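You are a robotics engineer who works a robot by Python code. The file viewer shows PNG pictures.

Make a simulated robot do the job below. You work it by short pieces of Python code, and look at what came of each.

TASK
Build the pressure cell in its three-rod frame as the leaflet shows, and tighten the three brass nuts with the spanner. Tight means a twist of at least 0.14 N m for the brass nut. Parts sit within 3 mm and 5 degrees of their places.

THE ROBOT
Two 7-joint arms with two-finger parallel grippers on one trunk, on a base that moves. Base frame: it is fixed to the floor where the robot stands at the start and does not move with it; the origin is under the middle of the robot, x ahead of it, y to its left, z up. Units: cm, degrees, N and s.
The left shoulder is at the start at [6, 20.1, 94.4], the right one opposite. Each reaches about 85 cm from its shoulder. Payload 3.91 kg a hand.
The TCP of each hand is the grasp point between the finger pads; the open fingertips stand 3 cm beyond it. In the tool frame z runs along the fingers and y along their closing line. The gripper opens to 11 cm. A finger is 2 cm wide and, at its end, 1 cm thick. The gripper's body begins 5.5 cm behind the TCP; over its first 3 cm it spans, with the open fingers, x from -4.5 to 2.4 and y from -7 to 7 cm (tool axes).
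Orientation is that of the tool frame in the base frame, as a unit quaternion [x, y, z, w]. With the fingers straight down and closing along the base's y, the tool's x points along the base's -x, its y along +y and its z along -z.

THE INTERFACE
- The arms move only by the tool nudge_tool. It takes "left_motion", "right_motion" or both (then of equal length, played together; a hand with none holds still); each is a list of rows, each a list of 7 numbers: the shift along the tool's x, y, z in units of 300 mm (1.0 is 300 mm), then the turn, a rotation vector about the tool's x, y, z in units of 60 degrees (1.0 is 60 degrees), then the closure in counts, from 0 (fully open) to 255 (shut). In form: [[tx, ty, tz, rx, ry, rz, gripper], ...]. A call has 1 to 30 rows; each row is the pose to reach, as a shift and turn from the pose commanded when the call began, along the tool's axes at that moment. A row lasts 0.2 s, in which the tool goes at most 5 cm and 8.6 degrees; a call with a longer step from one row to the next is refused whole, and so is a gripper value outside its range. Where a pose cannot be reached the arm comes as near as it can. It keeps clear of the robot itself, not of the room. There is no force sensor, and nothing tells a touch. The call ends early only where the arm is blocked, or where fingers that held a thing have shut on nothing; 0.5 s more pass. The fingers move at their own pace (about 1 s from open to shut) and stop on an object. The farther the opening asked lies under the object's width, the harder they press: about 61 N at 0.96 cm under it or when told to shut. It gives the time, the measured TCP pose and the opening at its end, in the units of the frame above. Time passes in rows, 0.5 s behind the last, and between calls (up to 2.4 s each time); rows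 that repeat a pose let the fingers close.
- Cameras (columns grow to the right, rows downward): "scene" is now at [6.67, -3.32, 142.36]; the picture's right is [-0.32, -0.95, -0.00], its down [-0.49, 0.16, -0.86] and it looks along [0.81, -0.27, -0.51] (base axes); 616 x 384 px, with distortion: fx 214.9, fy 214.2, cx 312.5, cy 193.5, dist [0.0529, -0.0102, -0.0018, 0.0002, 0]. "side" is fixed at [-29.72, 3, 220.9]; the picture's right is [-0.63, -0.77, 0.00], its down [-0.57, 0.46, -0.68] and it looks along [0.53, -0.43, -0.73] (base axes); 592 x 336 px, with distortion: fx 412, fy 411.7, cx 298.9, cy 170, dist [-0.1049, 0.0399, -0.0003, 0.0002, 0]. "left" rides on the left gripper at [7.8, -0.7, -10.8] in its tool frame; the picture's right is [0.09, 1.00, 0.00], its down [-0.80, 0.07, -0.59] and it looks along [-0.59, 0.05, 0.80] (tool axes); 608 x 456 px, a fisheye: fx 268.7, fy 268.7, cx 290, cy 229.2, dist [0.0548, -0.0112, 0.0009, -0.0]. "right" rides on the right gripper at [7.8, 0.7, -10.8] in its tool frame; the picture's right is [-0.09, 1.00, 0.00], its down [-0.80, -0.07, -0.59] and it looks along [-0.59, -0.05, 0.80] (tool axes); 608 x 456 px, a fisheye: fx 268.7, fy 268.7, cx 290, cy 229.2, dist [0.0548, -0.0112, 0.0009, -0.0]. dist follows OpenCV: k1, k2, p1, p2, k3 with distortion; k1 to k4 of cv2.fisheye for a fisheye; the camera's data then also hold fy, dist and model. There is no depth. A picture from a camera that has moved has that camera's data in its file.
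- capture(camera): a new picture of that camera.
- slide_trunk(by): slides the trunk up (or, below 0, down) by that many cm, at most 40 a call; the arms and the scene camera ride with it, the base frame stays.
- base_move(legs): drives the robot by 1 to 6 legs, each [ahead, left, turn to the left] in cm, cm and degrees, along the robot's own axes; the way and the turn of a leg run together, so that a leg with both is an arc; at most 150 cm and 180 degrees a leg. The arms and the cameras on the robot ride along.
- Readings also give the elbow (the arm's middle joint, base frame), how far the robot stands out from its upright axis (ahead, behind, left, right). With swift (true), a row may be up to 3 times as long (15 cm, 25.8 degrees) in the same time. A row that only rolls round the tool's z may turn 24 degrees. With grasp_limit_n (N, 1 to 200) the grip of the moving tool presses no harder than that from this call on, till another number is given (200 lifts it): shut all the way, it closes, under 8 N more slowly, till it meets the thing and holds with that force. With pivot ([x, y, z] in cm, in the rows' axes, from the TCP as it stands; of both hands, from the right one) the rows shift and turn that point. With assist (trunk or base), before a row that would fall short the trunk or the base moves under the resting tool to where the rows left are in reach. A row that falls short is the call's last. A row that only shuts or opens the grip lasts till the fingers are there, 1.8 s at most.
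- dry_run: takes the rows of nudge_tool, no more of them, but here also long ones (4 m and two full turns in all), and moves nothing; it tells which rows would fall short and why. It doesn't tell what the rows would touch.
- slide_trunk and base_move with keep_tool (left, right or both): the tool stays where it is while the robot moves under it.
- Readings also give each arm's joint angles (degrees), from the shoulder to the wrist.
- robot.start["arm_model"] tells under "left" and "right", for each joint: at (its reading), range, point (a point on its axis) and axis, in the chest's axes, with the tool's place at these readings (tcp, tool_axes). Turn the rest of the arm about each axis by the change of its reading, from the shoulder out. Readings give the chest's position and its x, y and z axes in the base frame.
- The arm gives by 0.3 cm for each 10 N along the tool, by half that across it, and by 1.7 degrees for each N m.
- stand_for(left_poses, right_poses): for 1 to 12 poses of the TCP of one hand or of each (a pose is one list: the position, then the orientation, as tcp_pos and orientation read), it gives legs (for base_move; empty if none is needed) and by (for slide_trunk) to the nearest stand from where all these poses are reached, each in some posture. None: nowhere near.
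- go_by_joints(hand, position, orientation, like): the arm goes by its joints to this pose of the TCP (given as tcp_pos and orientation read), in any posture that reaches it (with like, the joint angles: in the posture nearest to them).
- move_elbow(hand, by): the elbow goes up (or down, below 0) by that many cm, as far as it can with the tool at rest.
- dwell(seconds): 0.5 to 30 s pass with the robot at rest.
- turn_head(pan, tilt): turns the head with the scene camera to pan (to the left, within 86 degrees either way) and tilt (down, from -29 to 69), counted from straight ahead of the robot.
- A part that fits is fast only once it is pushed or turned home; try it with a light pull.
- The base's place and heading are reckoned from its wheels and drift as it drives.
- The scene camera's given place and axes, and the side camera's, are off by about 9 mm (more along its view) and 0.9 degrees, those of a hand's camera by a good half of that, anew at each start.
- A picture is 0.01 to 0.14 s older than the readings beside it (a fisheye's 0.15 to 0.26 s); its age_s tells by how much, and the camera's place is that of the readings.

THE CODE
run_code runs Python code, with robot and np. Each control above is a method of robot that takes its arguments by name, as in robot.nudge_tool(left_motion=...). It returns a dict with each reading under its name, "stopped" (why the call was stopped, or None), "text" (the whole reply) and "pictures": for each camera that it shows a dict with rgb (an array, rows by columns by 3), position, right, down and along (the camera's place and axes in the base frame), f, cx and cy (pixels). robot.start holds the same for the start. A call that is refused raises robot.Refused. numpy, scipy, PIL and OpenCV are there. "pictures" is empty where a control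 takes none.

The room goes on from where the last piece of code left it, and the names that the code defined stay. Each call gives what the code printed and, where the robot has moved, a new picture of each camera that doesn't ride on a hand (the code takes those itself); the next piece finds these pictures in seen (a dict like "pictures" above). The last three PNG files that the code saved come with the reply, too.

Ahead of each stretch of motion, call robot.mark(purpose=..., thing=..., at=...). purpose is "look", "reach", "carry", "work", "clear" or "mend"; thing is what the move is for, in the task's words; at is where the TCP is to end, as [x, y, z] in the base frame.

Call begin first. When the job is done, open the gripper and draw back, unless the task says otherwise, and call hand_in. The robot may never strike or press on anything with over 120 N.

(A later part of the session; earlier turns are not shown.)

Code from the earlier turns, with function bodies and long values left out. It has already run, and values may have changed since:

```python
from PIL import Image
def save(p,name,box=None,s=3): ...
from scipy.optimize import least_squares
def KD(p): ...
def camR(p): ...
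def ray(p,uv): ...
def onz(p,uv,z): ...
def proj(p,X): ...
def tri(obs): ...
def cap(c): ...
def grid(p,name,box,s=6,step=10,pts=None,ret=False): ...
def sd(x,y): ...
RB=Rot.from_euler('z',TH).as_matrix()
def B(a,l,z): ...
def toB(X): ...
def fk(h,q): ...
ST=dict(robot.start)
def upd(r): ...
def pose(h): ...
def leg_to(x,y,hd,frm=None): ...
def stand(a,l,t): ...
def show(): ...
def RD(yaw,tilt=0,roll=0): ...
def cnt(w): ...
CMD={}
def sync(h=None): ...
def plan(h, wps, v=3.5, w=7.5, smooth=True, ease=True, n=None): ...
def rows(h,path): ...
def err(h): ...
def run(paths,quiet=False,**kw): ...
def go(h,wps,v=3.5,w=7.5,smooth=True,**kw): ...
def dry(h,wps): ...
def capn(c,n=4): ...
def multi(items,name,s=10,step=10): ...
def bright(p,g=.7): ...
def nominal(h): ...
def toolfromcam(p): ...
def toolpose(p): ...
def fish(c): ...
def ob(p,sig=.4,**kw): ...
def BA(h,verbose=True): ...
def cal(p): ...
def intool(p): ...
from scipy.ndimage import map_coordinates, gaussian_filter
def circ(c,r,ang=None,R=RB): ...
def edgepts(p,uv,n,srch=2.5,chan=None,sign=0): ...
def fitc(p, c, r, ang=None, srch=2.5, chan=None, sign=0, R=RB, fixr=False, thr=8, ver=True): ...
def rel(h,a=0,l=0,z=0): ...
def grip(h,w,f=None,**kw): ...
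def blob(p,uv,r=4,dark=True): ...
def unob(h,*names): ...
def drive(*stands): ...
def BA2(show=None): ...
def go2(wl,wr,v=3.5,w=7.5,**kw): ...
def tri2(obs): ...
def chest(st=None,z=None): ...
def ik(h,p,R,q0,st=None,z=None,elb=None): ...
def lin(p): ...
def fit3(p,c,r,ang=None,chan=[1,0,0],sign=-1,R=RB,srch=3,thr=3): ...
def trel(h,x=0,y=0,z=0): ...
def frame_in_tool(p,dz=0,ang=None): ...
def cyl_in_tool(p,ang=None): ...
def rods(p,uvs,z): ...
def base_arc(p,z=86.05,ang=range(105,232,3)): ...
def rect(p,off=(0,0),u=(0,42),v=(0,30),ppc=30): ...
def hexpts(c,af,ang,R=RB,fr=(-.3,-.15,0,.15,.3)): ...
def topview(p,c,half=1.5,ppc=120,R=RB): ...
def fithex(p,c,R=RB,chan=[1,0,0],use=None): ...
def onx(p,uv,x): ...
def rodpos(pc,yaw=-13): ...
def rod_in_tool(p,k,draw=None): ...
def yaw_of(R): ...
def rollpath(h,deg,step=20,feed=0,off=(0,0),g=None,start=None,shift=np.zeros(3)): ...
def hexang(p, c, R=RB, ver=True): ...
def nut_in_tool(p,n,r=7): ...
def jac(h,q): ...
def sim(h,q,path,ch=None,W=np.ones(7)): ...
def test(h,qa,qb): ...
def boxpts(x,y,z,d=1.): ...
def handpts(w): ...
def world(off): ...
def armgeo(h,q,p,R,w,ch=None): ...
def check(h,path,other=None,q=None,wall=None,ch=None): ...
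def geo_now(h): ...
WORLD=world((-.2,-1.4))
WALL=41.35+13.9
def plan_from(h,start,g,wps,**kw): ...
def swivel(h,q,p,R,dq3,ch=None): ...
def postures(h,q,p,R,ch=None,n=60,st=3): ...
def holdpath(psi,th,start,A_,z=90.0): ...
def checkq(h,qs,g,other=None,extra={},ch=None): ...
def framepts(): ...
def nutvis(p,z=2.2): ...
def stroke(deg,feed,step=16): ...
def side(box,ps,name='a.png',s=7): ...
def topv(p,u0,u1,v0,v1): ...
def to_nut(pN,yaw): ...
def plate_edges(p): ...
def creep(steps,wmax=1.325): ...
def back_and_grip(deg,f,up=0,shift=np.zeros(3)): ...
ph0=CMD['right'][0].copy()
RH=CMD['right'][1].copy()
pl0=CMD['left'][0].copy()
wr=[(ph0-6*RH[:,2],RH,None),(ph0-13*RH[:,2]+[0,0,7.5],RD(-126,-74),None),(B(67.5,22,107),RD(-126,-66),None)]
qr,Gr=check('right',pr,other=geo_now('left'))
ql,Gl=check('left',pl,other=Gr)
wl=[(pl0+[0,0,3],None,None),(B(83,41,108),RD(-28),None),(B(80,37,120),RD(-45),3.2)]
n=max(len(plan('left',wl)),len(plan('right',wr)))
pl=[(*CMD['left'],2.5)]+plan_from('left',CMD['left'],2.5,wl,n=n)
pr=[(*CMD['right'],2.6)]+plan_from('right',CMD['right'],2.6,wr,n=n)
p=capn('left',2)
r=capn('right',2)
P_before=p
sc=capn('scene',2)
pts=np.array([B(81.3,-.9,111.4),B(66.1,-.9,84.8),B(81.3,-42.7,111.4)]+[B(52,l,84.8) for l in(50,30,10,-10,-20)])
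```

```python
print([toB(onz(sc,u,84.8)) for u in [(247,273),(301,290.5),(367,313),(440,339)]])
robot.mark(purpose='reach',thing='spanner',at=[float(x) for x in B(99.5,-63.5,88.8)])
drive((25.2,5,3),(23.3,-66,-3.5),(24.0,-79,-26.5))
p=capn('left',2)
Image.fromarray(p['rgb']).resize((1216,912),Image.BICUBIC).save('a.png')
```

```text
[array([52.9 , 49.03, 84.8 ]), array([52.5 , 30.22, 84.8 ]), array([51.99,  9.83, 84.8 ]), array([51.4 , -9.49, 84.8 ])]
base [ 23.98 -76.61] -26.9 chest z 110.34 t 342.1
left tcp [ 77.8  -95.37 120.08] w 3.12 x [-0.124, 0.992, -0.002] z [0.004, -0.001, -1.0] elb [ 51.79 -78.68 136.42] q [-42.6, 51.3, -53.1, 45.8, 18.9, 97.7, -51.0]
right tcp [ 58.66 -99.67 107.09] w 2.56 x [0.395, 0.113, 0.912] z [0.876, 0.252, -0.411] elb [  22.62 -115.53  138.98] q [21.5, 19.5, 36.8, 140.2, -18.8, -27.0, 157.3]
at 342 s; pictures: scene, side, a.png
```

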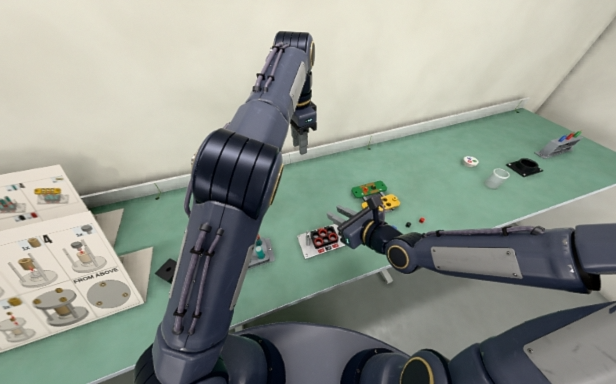

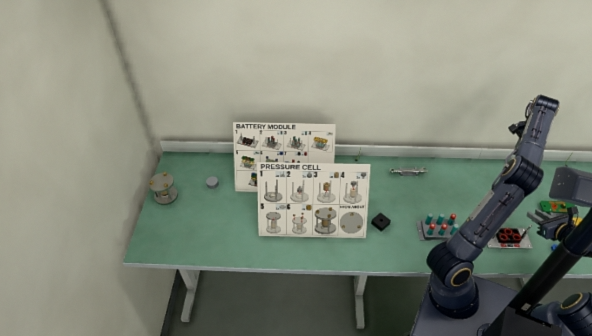

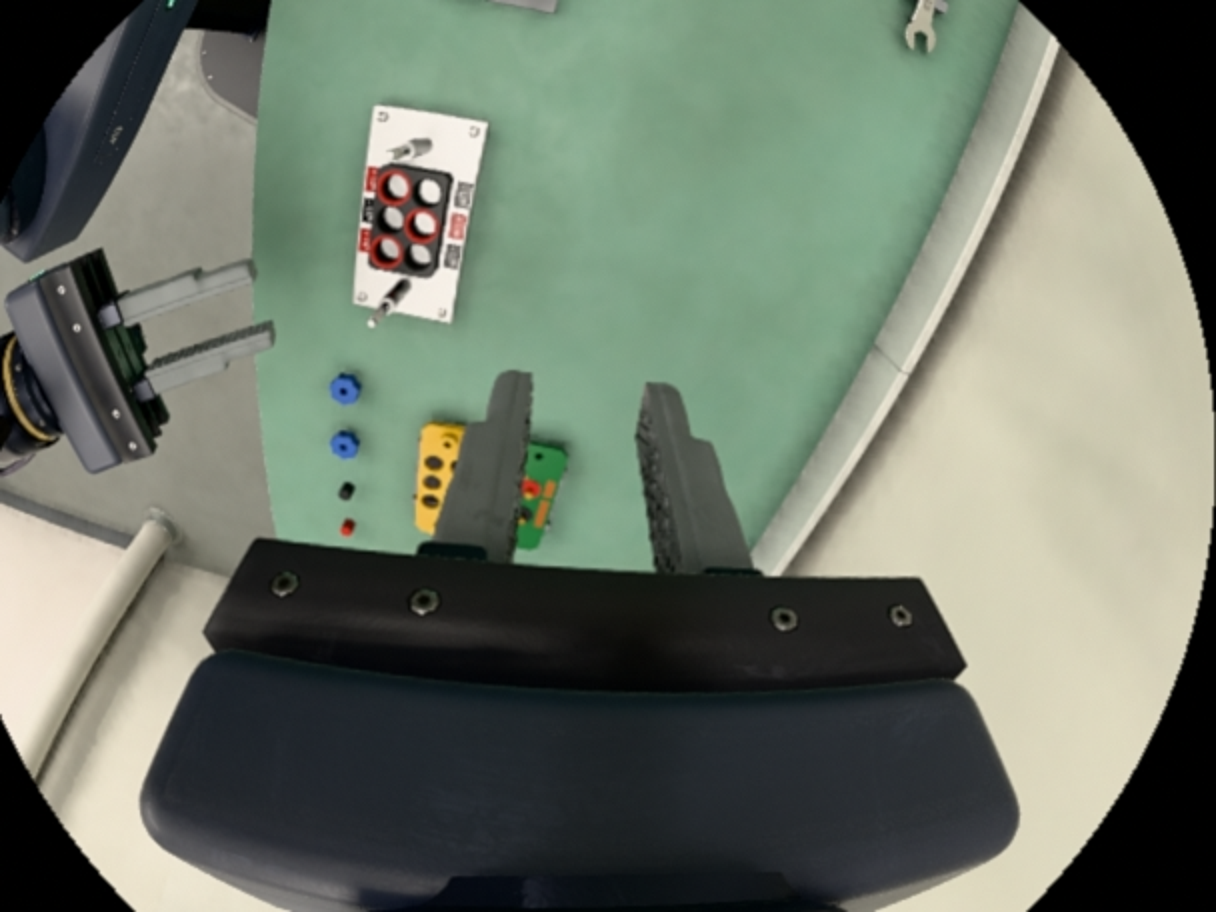

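```python
c=cal(p);P_far=p
print(toB(onz(c,(460.5,19),86.7)),toB(onz(c,(464,2),86.7)))
print('edge',[toB(onz(c,u,84.8)) for u in[(132,20),(126.5,100),(131,220)]])
print('rail',[toB(onz(c,u,84.8)) for u in[(437,173),(490,60),(385,260)]])
ql=np.array(ST['left_joint angles'])
o=toB(onz(c,(460.5,19),86.7));g=o+[-.3,7.4,2.1]
print(ik('left',B(*g),RD(-88),ql),ik('left',B(*g)+[0,0,8],RD(-88),ql))
pa=plan('left',[(B(g[0],g[1]-1,97),RD(-88),3.2)]);check('left',pa,other=geo_now('right'))
```

```text
[100.84 -72.36  86.7 ] [100.55 -69.22  86.7 ]
edge [array([ 48.8 , -84.32,  84.8 ]), array([ 48.48, -98.59,  84.8 ]), array([  47.28, -125.65,   84.8 ])]
rail [array([ 109.39, -100.48,   84.8 ]), array([110.59, -75.73,  84.8 ]), array([ 107.98, -124.73,   84.8 ])]
(array([ 11.09,  71.46, -45.25,  33.58,  25.35,  73.12, -91.99]), np.float64(0.0), array([ 70.75, -67.04, 118.35])) (array([  8.96,  65.52, -46.83,  31.19,  24.3 ,  81.54, -91.24]), np.float64(0.0), array([ 69.73, -66.71, 121.88]))
{}
  q end [  8.33  65.77 -46.3   30.59  23.75  81.94 -90.07] min [-41.  50. -53.  31.  18.  79. -90.] max [  8.  66. -46.  56.  24.  96. -53.] elbow [ 69.67 -67.08 121.86]
at 342 s; pictures: none, as the robot has not moved
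```

```python
robot.mark(purpose='reach',thing='spanner',at=[float(x) for x in B(*g)])
go('left',[(B(g[0]-3,g[1]-3,102),RD(-87),3.2),(B(g[0],g[1],94.5),RD(-88),3.2)],v=4.2)
p=capn('left',4);P_sp1=p
Image.fromarray(p['rgb']).resize((1216,912),Image.BICUBIC).save('a.png')
grid(p,'b.png',(240,20,360,240),6,20)
```

```text
left at [100.48 -64.88  94.2 ] err [-0.06  0.08 -0.3 ] [-0.22  0.35  0.02] w 3.12 elb [ 70.   -66.56 120.96] q [9.9, 66.6, -44.9, 32.5, 23.4, 79.0, -91.6]
at 346 s; pictures: scene, side, a.png, b.png
```

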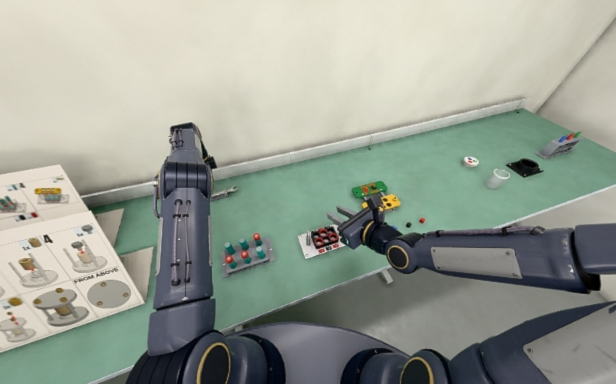

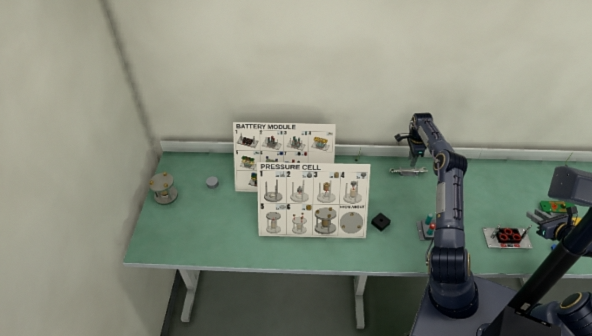

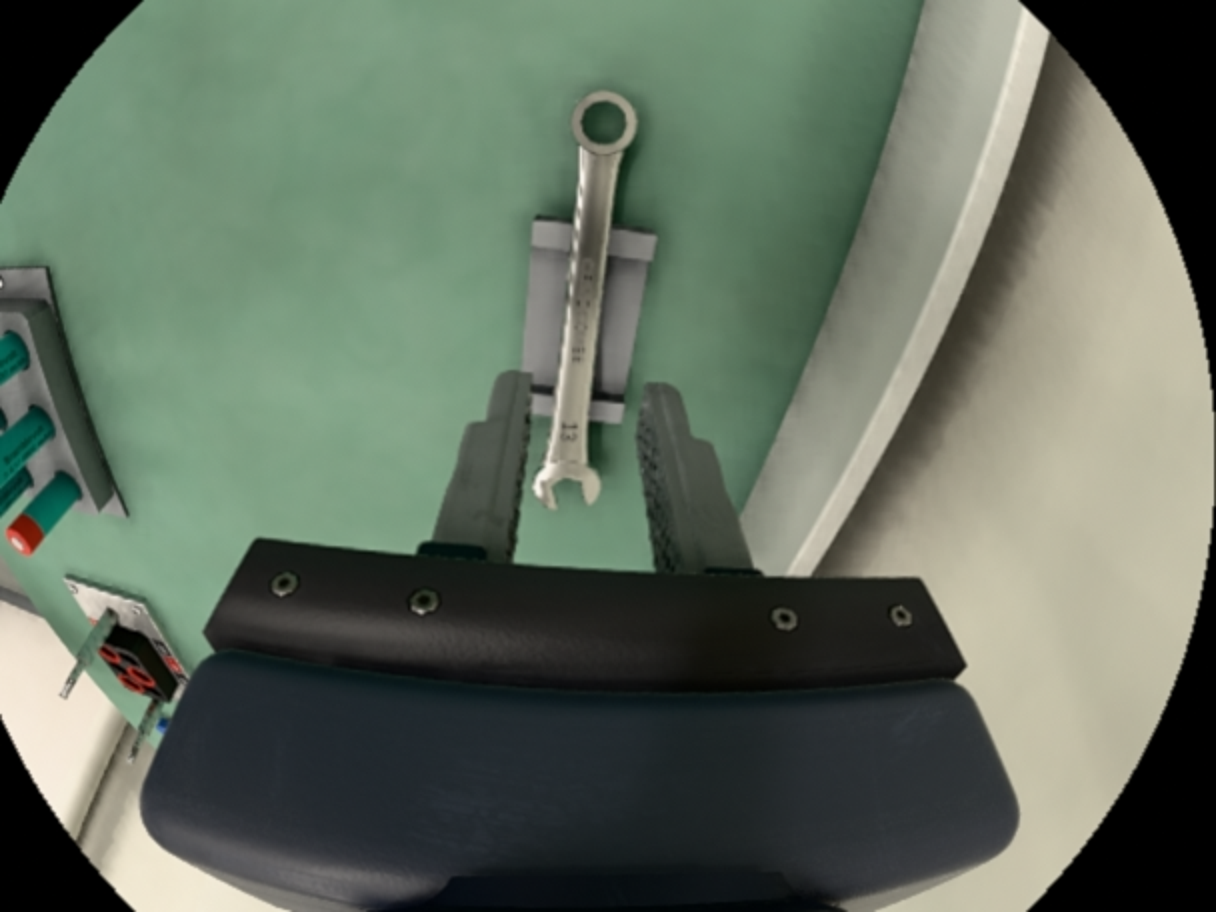

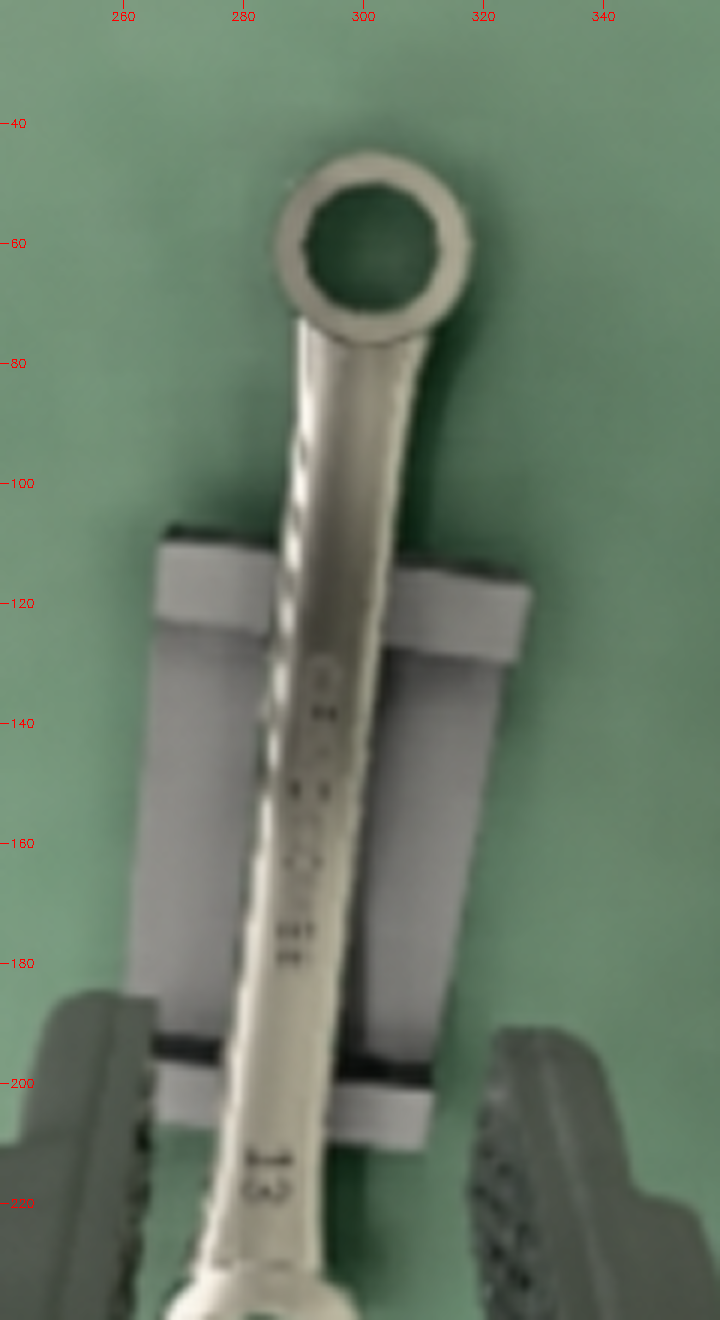

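```python
p=capn('left',8);P_sp1=p;c=cal(p);r=capn('right',4);cr=cal(r);sc=capn('scene',4)
print(proj(cr,B(100.5,-65,86.7)))
u=proj(cr,B(100.5,-65,86.7)).astype(int)
multi([(p,(280,38,325,85)),(p,(260,222,305,262)),(P_far,(445,0,480,35))],'a.png',14,5)
multi([(r,(u[0]-50,u[1]-30,u[0]+50,u[1]+30)),(p,(255,100,335,215))],'b.png',9,10)
```

```text
[197.27  86.85]
at 346 s; pictures: a.png, b.png
```

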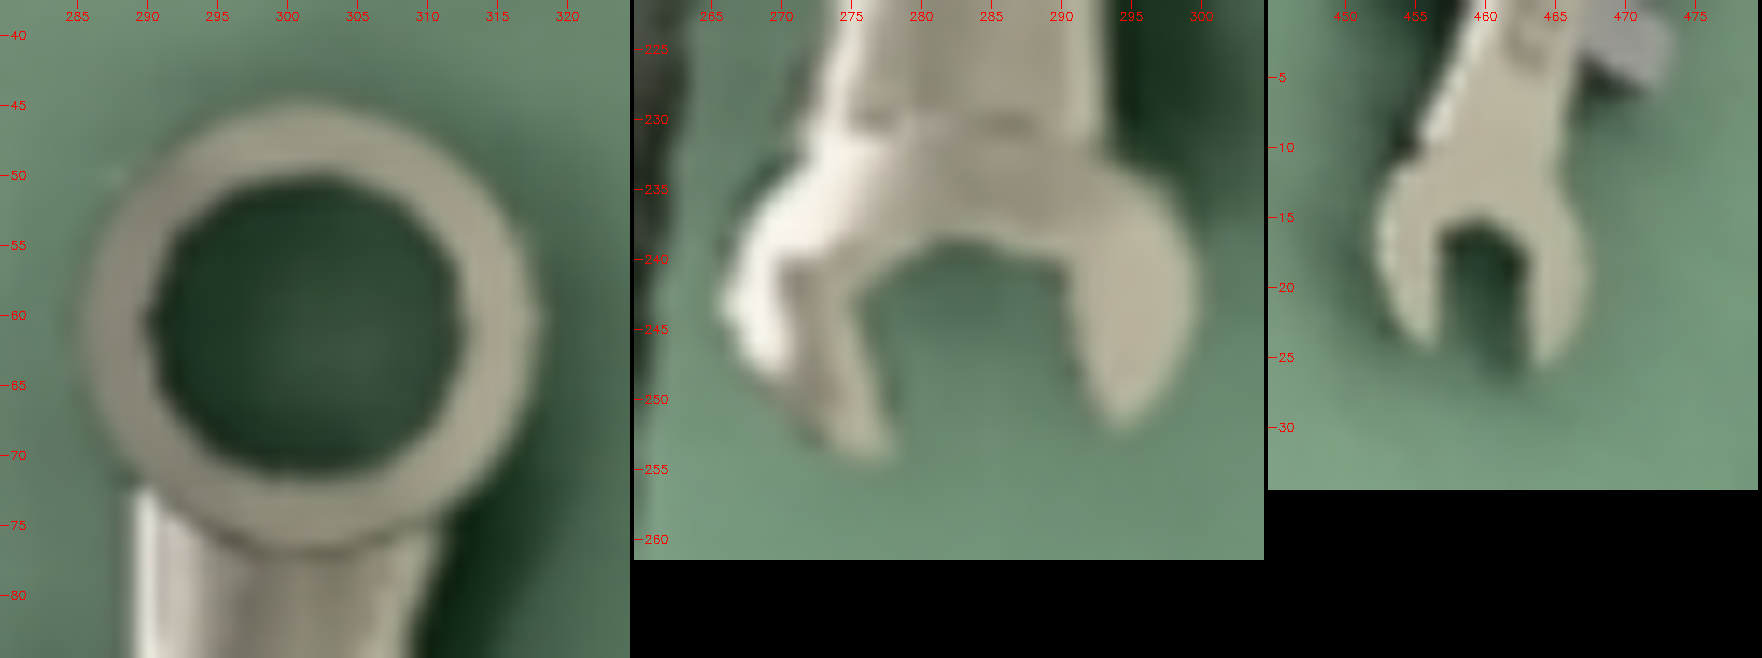

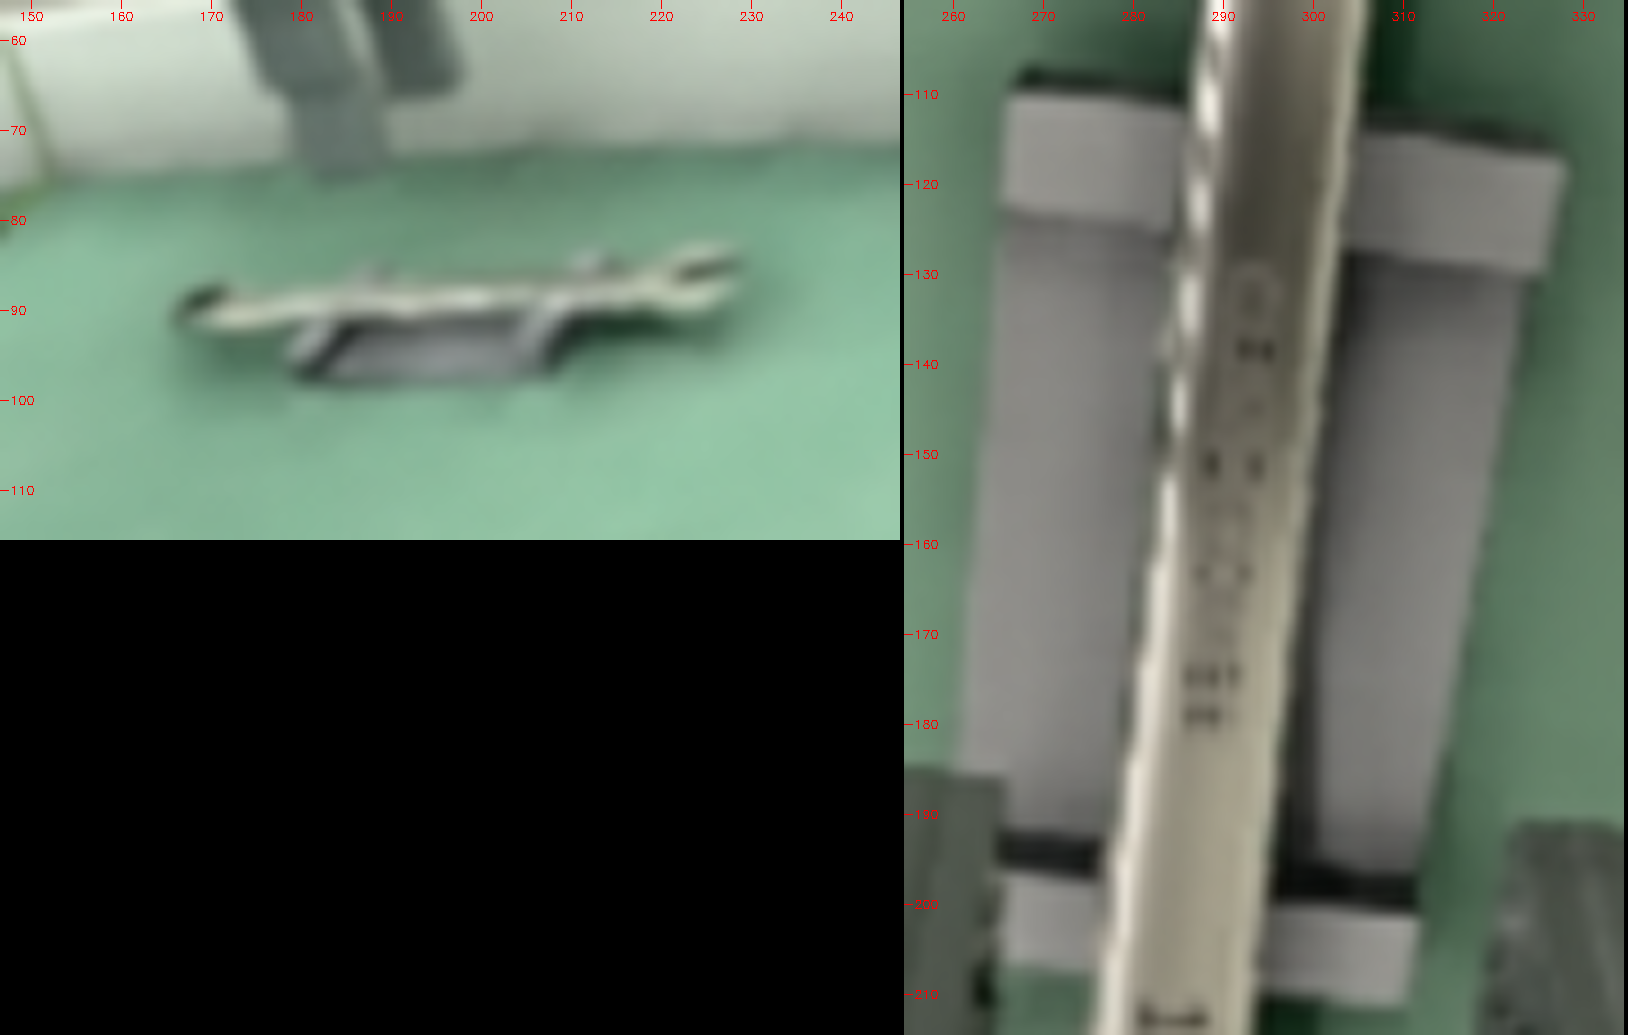

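```python
cf=cal(P_far)
for n,a_,b_ in [('support corner',(310.5,211.3),(472,6)),('tip R',(294.5,252.4),(464,26)),('tip L',(278,254.6),(456.3,24.6)),('13',(283.5,218),(463,2.5))]:
    X,e=tri([(c,np.array(a_)),(cf,np.array(b_))]);print(n,toB(X),e)
# with right camera (less accurate)
for n,a_,b_ in [('ring',(301.4,60.8),(169.5,88.8)),('support corner',(310.5,211.3),(214.5,83.5)),('near sup',(266,109.8),(178,95))]:
    X,e=tri([(c,np.array(a_)),(cr,np.array(b_))]);print(n,toB(X),e)
for zt in(85.6,85.8,86.0):
    t1=onz(c,(311,201.2),zt);t0=onz(c,(268,109.7),zt)
    print(zt,'far sup inner',toB(t1),[ (dz,proj(c,t1-[0,0,dz]).round(1)) for dz in(.4,.6,.8)],'near outer',toB(t0),[(dz,proj(c,t0-[0,0,dz]).round(1)) for dz in(.8,1,1.2)])
    print('   width',np.linalg.norm(onz(c,(266,110),zt)-onz(c,(328.2,117.3),zt)),np.linalg.norm(onz(c,(266,110),zt)-onz(c,(265,122.7),zt)))
for zt in (86.1,86.4):
    rc=onz(c,(301.4,60.8),zt);a=fitc(lin(c),rc,1.08,np.arange(-40,220,6));b=fitc(lin(c),rc,.76)
```

```text
support corner [102.6  -68.78  85.96] [array([0.6, 0.4]), array([-0.3, -0.2])]
tip R [101.87 -73.09  86.48] [array([1. , 0.7]), array([-0.5, -0.4])]
tip L [100.4  -73.55  86.49] [array([1. , 0.7]), array([-0.5, -0.5])]
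13 [100.39 -69.34  86.59] [array([0.7, 0.5]), array([-0.3, -0.3])]
ring [100.02 -57.16  86.93] [array([-0., -0.]), array([ 0., -0.])]
support corner [102.48 -68.56  86.22] [array([-0.1, -0.2]), array([ 0. , -0.1])]
near sup [ 98.08 -60.72  86.28] [array([-0.5, -0.6]), array([ 0.2, -0.1])]
85.6 far sup inner [102.47 -67.97  85.6 ] [(0.4, array([310.7, 198.8])), (0.6, array([310.6, 197.6])), (0.8, array([310.4, 196.5]))] near outer [ 98.22 -60.88  85.6 ] [(0.8, array([268.8, 107.6])), (1, array([269. , 107.1])), (1.2, array([269.2, 106.6]))]
   width 4.462421888080916 0.9440496863707809
85.8 far sup inner [102.44 -67.86  85.8 ] [(0.4, array([310.7, 198.8])), (0.6, array([310.6, 197.6])), (0.8, array([310.4, 196.5]))] near outer [ 98.23 -60.84  85.8 ] [(0.8, array([268.8, 107.6])), (1, array([269.1, 107.1])), (1.2, array([269.3, 106.6]))]
   width 4.416433988218328 0.9343206953585136
86.0 far sup inner [102.41 -67.74  86.  ] [(0.4, array([310.7, 198.8])), (0.6, array([310.6, 197.6])), (0.8, array([310.4, 196.4]))] near outer [ 98.24 -60.8   86.  ] [(0.8, array([268.9, 107.6])), (1, array([269.1, 107.1])), (1.2, array([269.3, 106.6]))]
   width 4.370446088355749 0.9245917043462416
  circle [100.073, -57.187, 86.1] r 1.035 n 44 med 0.09 uv [301.66  61.02]
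  circle [100.059, -57.187, 86.1] r 0.754 n 60 med 0.1 uv [301.45  60.98]
  circle [100.061, -57.183, 86.4] r 1.019 n 44 med 0.09 uv [301.66  61.03]
  circle [100.048, -57.182, 86.4] r 0.742 n 60 med 0.1 uv [301.45  60.98]
at 346 s; pictures: none, as the robot has not moved
```

```python
def radial(c,cen,r0,r1,R=RB,n=144):
    im=lin(c)['rgb'].astype(float);f=im[...,0]
    ang=np.arange(n)*360/n;rs=np.linspace(r0,r1,25);V=[]
    for r_ in rs:
        uv=proj(c,circ(cen,r_,ang,R));V.append(map_coordinates(f,[uv[:,1],uv[:,0]],order=3))
    return ang,rs,np.array(V)
def teeth(c,cen,R=RB):
    ang,rs,V=radial(c,cen,.6,.88,R);W=(V-V[0])/(V[-1]-V[0]);e=rs[-1]-np.trapezoid(W,rs,axis=0) if hasattr(np,'trapezoid') else rs[-1]-np.trapz(W,rs,axis=0)
    out={}
    for k in(1,2,6,12,24):
        z=(e*np.exp(1j*k*np.radians(ang))).mean()*2;out[k]=(round(abs(z),4),round(np.degrees(np.angle(z))/k,1))
    print('mean r',e.mean().round(3),out)
rc=fitc(lin(c),onz(c,(301.4,60.8),86.65),.745)[0];teeth(c,rc)
tv=topview(c,B(100.5,-65,86.4),10,50);Image.fromarray(tv[350:650]).resize((2000,600),Image.BICUBIC).save('a.png')
im=lin(c)['rgb'].astype(float)
for l in(-59,-60,-63,-64.5,-66,-69.5,-70.3):
    a_=np.arange(99,102,.02);uv=proj(c,np.array([B(a,l,86.3) for a in a_]));f=map_coordinates(im[...,0],[uv[:,1],uv[:,0]],order=3);g_=np.gradient(f);i=np.argmax(g_[:70]);j=75+np.argmin(g_[75:]);print(l,a_[i].round(2),a_[j].round(2),((a_[i]+a_[j])/2).round(2),(a_[j]-a_[i]).round(2))
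print(toB(toolpose(p)[0]),yaw_of(toolpose(p)[1]),intool(p)['position'],toB(CMD['left'][0]))
```

```text
circle [100.038, -57.178, 86.65] r 0.732 n 60 med 0.1 uv [301.45  60.98]
mean r 0.733 {1: (np.float64(0.0033), np.float64(-35.0)), 2: (np.float64(0.002), np.float64(-72.1)), 6: (np.float64(0.0027), np.float64(5.4)), 12: (np.float64(0.0071), np.float64(2.8)), 24: (np.float64(0.0003), np.float64(2.9))}
-59 99.52 100.7 100.11 1.18
-60 99.56 100.72 100.14 1.16
-63 99.66 100.82 100.24 1.16
-64.5 99.7 100.84 100.27 1.14
-66 99.7 100.9 100.3 1.2
-69.5 99.66 101.12 100.39 1.46
-70.3 99.62 101.24 100.43 1.62
[100.49 -64.94  94.24] -87.96580319704431 [  8.06  -0.94 -10.79] [100.54 -64.96  94.5 ]
at 346 s; pictures: a.png
```

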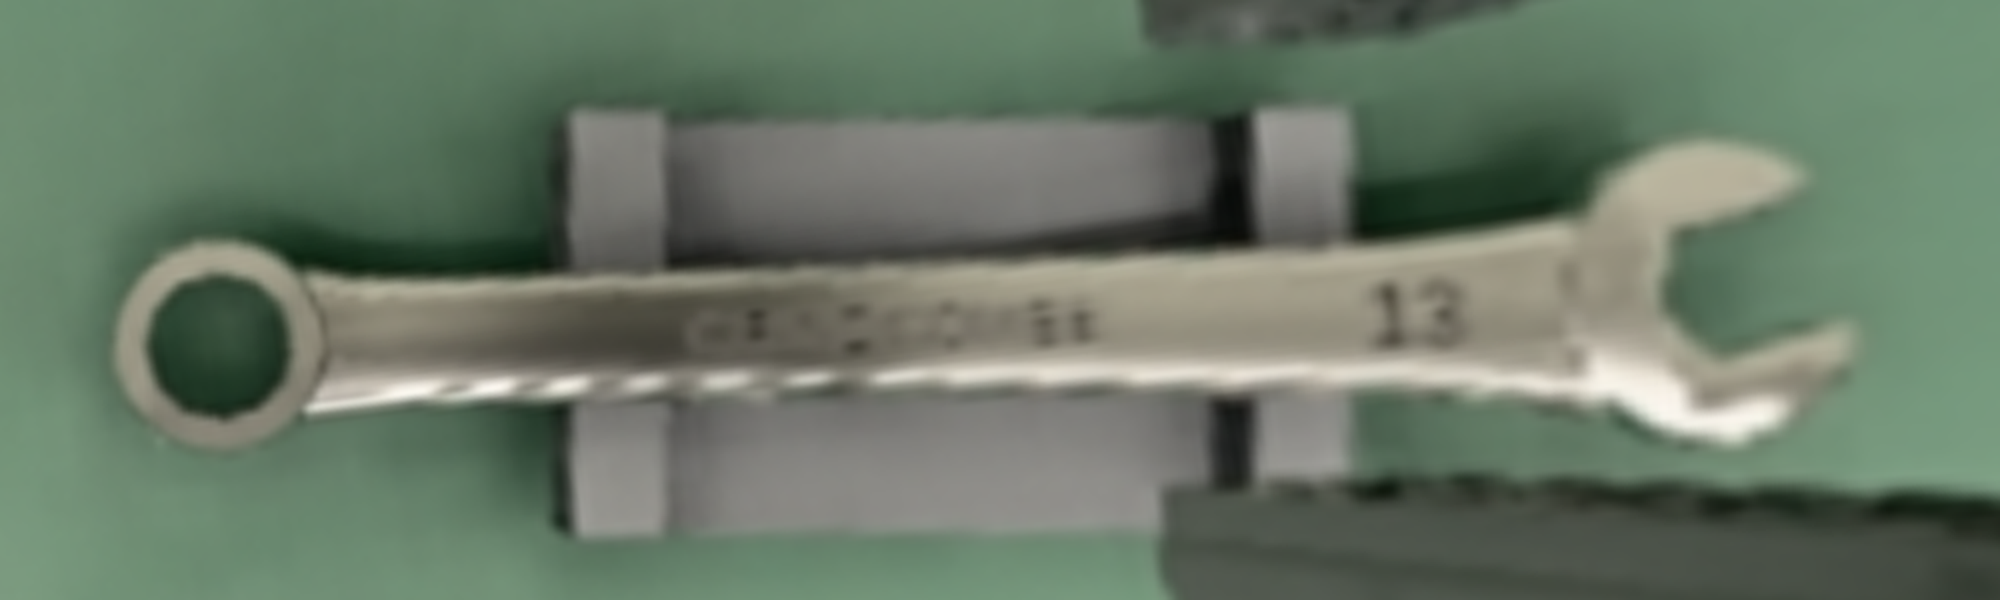

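```python
from scipy.special import erf
im=lin(c)['rgb'].astype(float)
ang,rs,V=radial(c,rc,.45,.88);pr_=V.mean(1)
o=least_squares(lambda x:x[0]+x[1]*erf((rs-x[2])/x[3]/2**.5)-pr_,[50,40,.73,.06]).x;print('edge',o,'atten',np.exp(-.5*(12*o[3]/o[2])**2))
# jaw
jd=np.radians(-90+1.6+15);e1=np.array([np.cos(jd),np.sin(jd),0]);e2=np.array([-np.sin(jd),np.cos(jd),0])
for zt in(86.3,86.55):
  j0=toB(onz(c,(283.5,246.5),zt));print(j0)
  for d in(-.2,0,.2,.4):
    t=np.arange(-1.1,1.1,.01);uv=proj(c,(j0+d*e1+t[:,None]*e2)@RB.T);f=map_coordinates(im[...,0],[uv[:,1],uv[:,0]],order=3);g_=np.gradient(f);i=np.argmin(g_[:100]);j=120+np.argmax(g_[120:]);print(zt,d,t[i].round(2),t[j].round(2),(t[j]-t[i]).round(2))
imf=lin(cf)['rgb'].astype(float);j0=toB(onz(cf,(459.8,20.5),86.4))
for d in(-.2,0,.2,.4):
    t=np.arange(-1.1,1.1,.01);uv=proj(cf,(j0+d*e1+t[:,None]*e2)@RB.T);f=map_coordinates(imf[...,0],[uv[:,1],uv[:,0]],order=3);g_=np.gradient(f);i=np.argmin(g_[:100]);j=120+np.argmax(g_[120:]);print('far',d,t[i].round(2),t[j].round(2),(t[j]-t[i]).round(2))
```

```text
edge [41.26 37.18  0.73  0.05] atten 0.762271993310079
[100.7  -72.59  86.3 ]
86.3 -0.2 -0.7 0.71 1.41
86.3 0 -0.71 0.74 1.45
86.3 0.2 -0.68 0.73 1.41
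86.3 0.4 -0.7 0.74 1.44
[100.68 -72.38  86.55]
86.55 -0.2 -1.1 0.7 1.8
86.55 0 -0.7 0.73 1.43
86.55 0.2 -0.67 0.72 1.39
86.55 0.4 -0.7 0.73 1.43
far -0.2 -0.66 0.71 1.37
far 0 -0.65 0.72 1.37
far 0.2 -0.65 0.73 1.38
far 0.4 -0.64 0.75 1.39
at 346 s; pictures: none, as the robot has not moved
```

```python
robot.mark(purpose='reach',thing='spanner',at=[float(x) for x in B(100.33,-65.25,88.8)])
pa=rollpath('left',-160,22,0,g=2.8)
pa+=plan_from('left',pa[-1][:2],2.8,[(B(100.33,-65.25,90.3),RD(91.6),2.8)],v=2)
check('left',pa)
run({'left':pa})
p=capn('left',8);P_sp2=p;c2=cal(p)
tv=topview(c2,B(100.5,-65,86.4),10,50);Image.fromarray(tv[350:650]).resize((2000,600),Image.BICUBIC).save('a.png')
grid(p,'b.png',(230,30,370,290),5,10)
```

```text
{'bench': (2.4, 'fing', 11)}
  q end [  6.62  74.31 -64.73  34.77  44.32  77.23  82.76] min [  7.  67. -65.  33.  26.  77. -72.] max [  9.  74. -48.  35.  44.  81.  83.] elbow [ 70.26 -69.93 117.69]
left at [100.26 -65.31  90.02] err [-0.07 -0.06 -0.28] [ 0.03  0.36 -0.09] w 2.83 elb [ 69.92 -70.1  117.79] q [6.6, 73.7, -63.3, 35.6, 43.0, 76.7, 82.5]
at 349 s; pictures: scene, side, a.png, b.png
```

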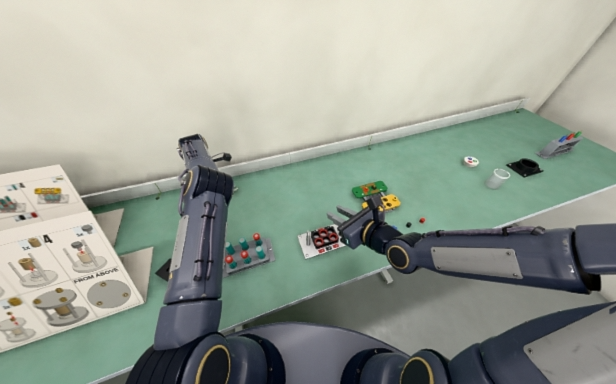

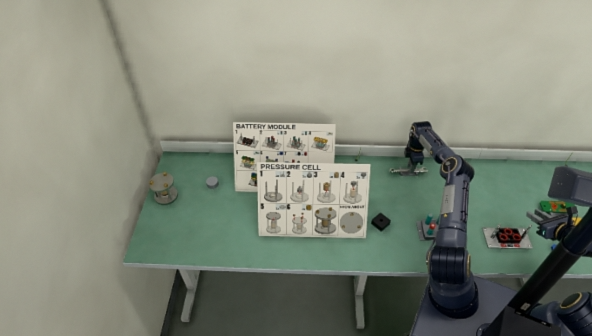

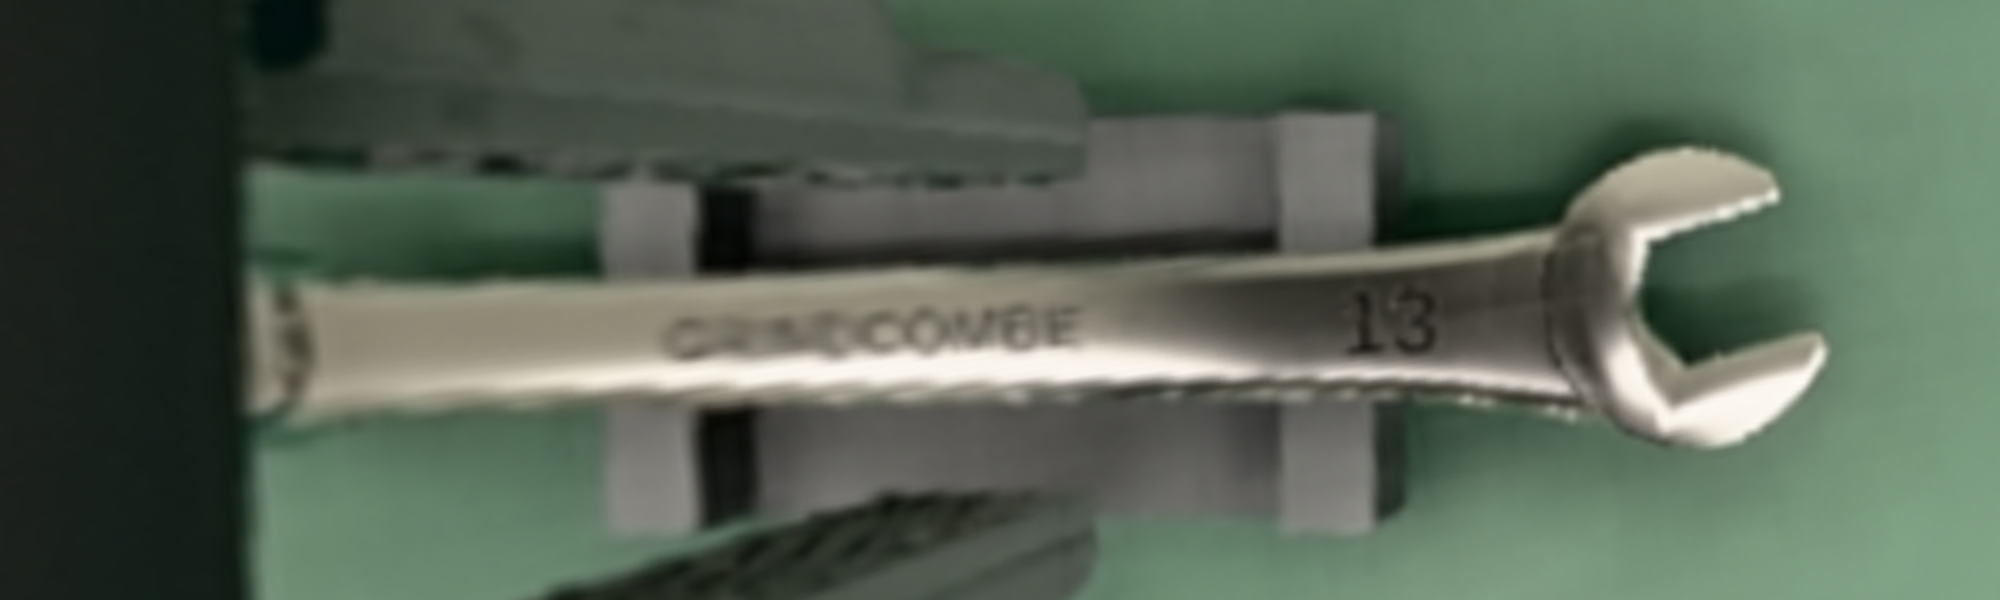

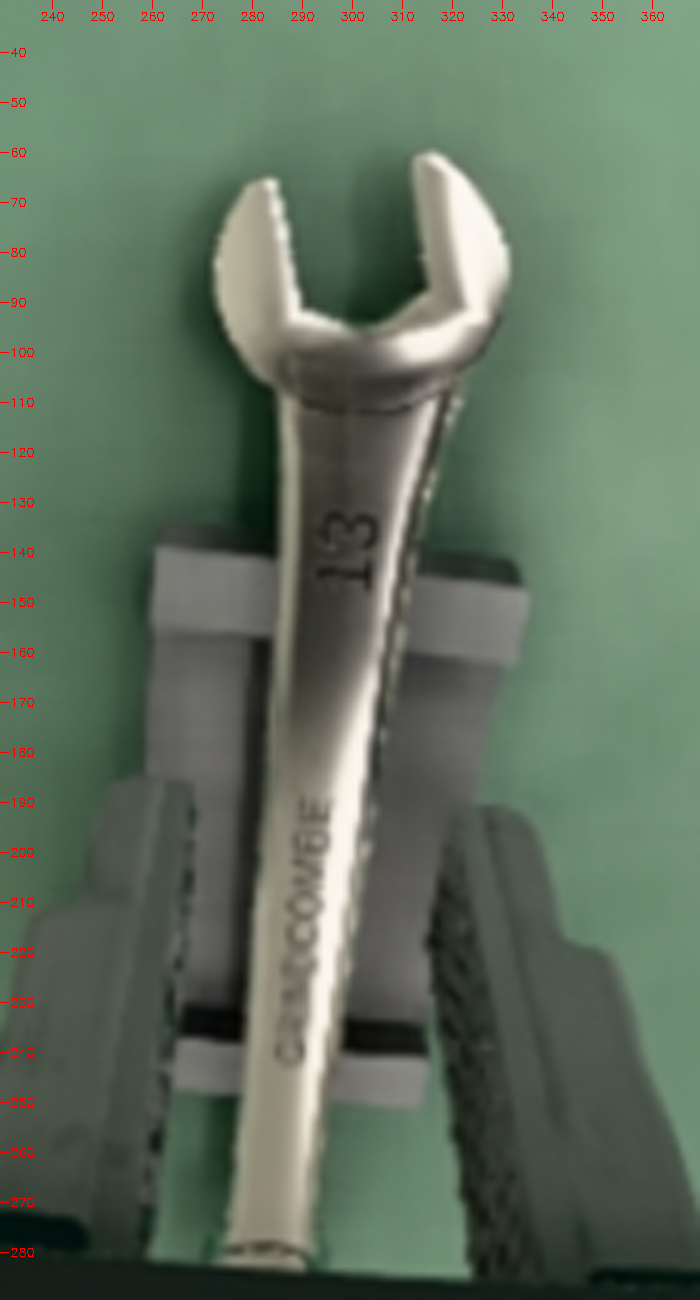

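```python
go('left',[(B(100.31,-65.25,88.83),None,None)],v=.9)
grip('left',0,60)
SP_CMD=(CMD['left'][0].copy(),CMD['left'][1].copy())
p=capn('left',8);P_sp3=p;r=capn('right',4);R_sp3=r
multi([(p,(240,40,350,290))],'a.png',5,10);multi([(r,(150,55,245,110))],'b.png',10,10)
```

```text
left at [100.32 -65.23  88.74] err [ 0.01  0.02 -0.09] [ 0.09  0.21 -0.09] w 2.83 elb [ 70.13 -70.03 117.07] q [7.3, 74.8, -62.8, 35.3, 43.1, 75.4, 82.4]
left at [100.31 -65.3   88.75] err [ 0.   -0.05 -0.08] [ 0.03  0.36 -0.09] w 1.3 elb [ 70.13 -70.03 117.07] q [7.3, 74.9, -62.8, 35.2, 43.1, 75.5, 82.5]
at 350 s; pictures: scene, side, a.png, b.png
```

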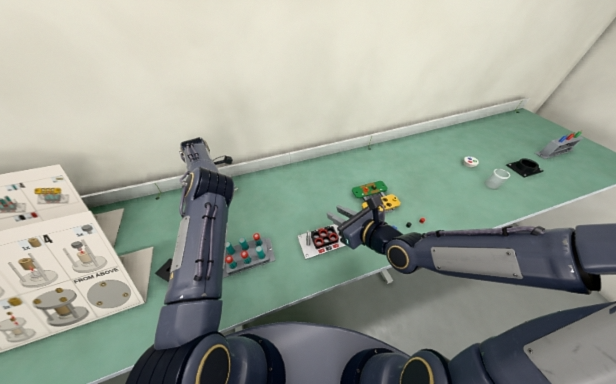

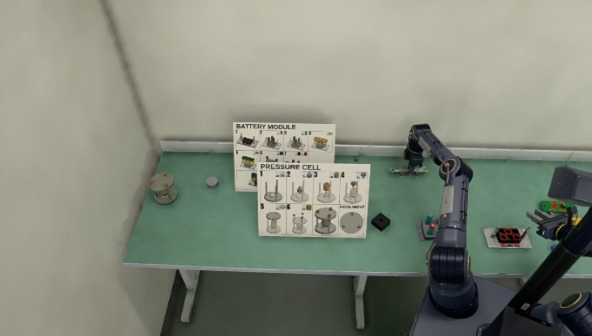

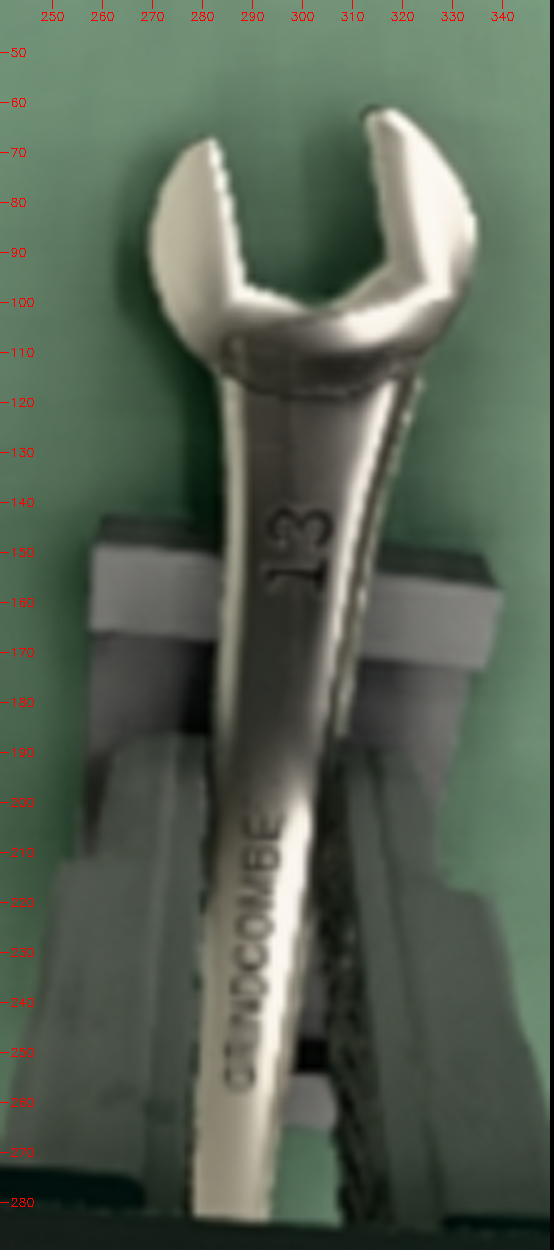

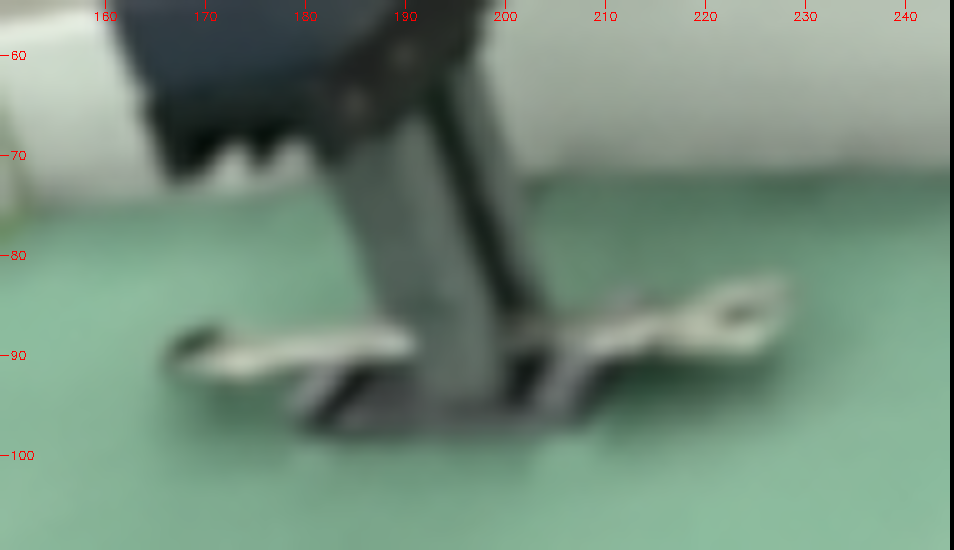

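```python
it=intool(P_sp3);I3=np.eye(3)
tv=topview(it,np.array([7.3,0,2.39]),2.2,200,I3);Image.fromarray(tv).save('a.png')
P_r=cal(P_before)
print(ST['right_joint angles'],ST['left_joint angles'])
```

```text
[21.5, 19.4, 36.9, 140.3, -18.7, -27.1, 157.3] [7.3, 74.9, -62.8, 35.2, 43.1, 75.5, 82.5]
at 350 s; pictures: a.png
```

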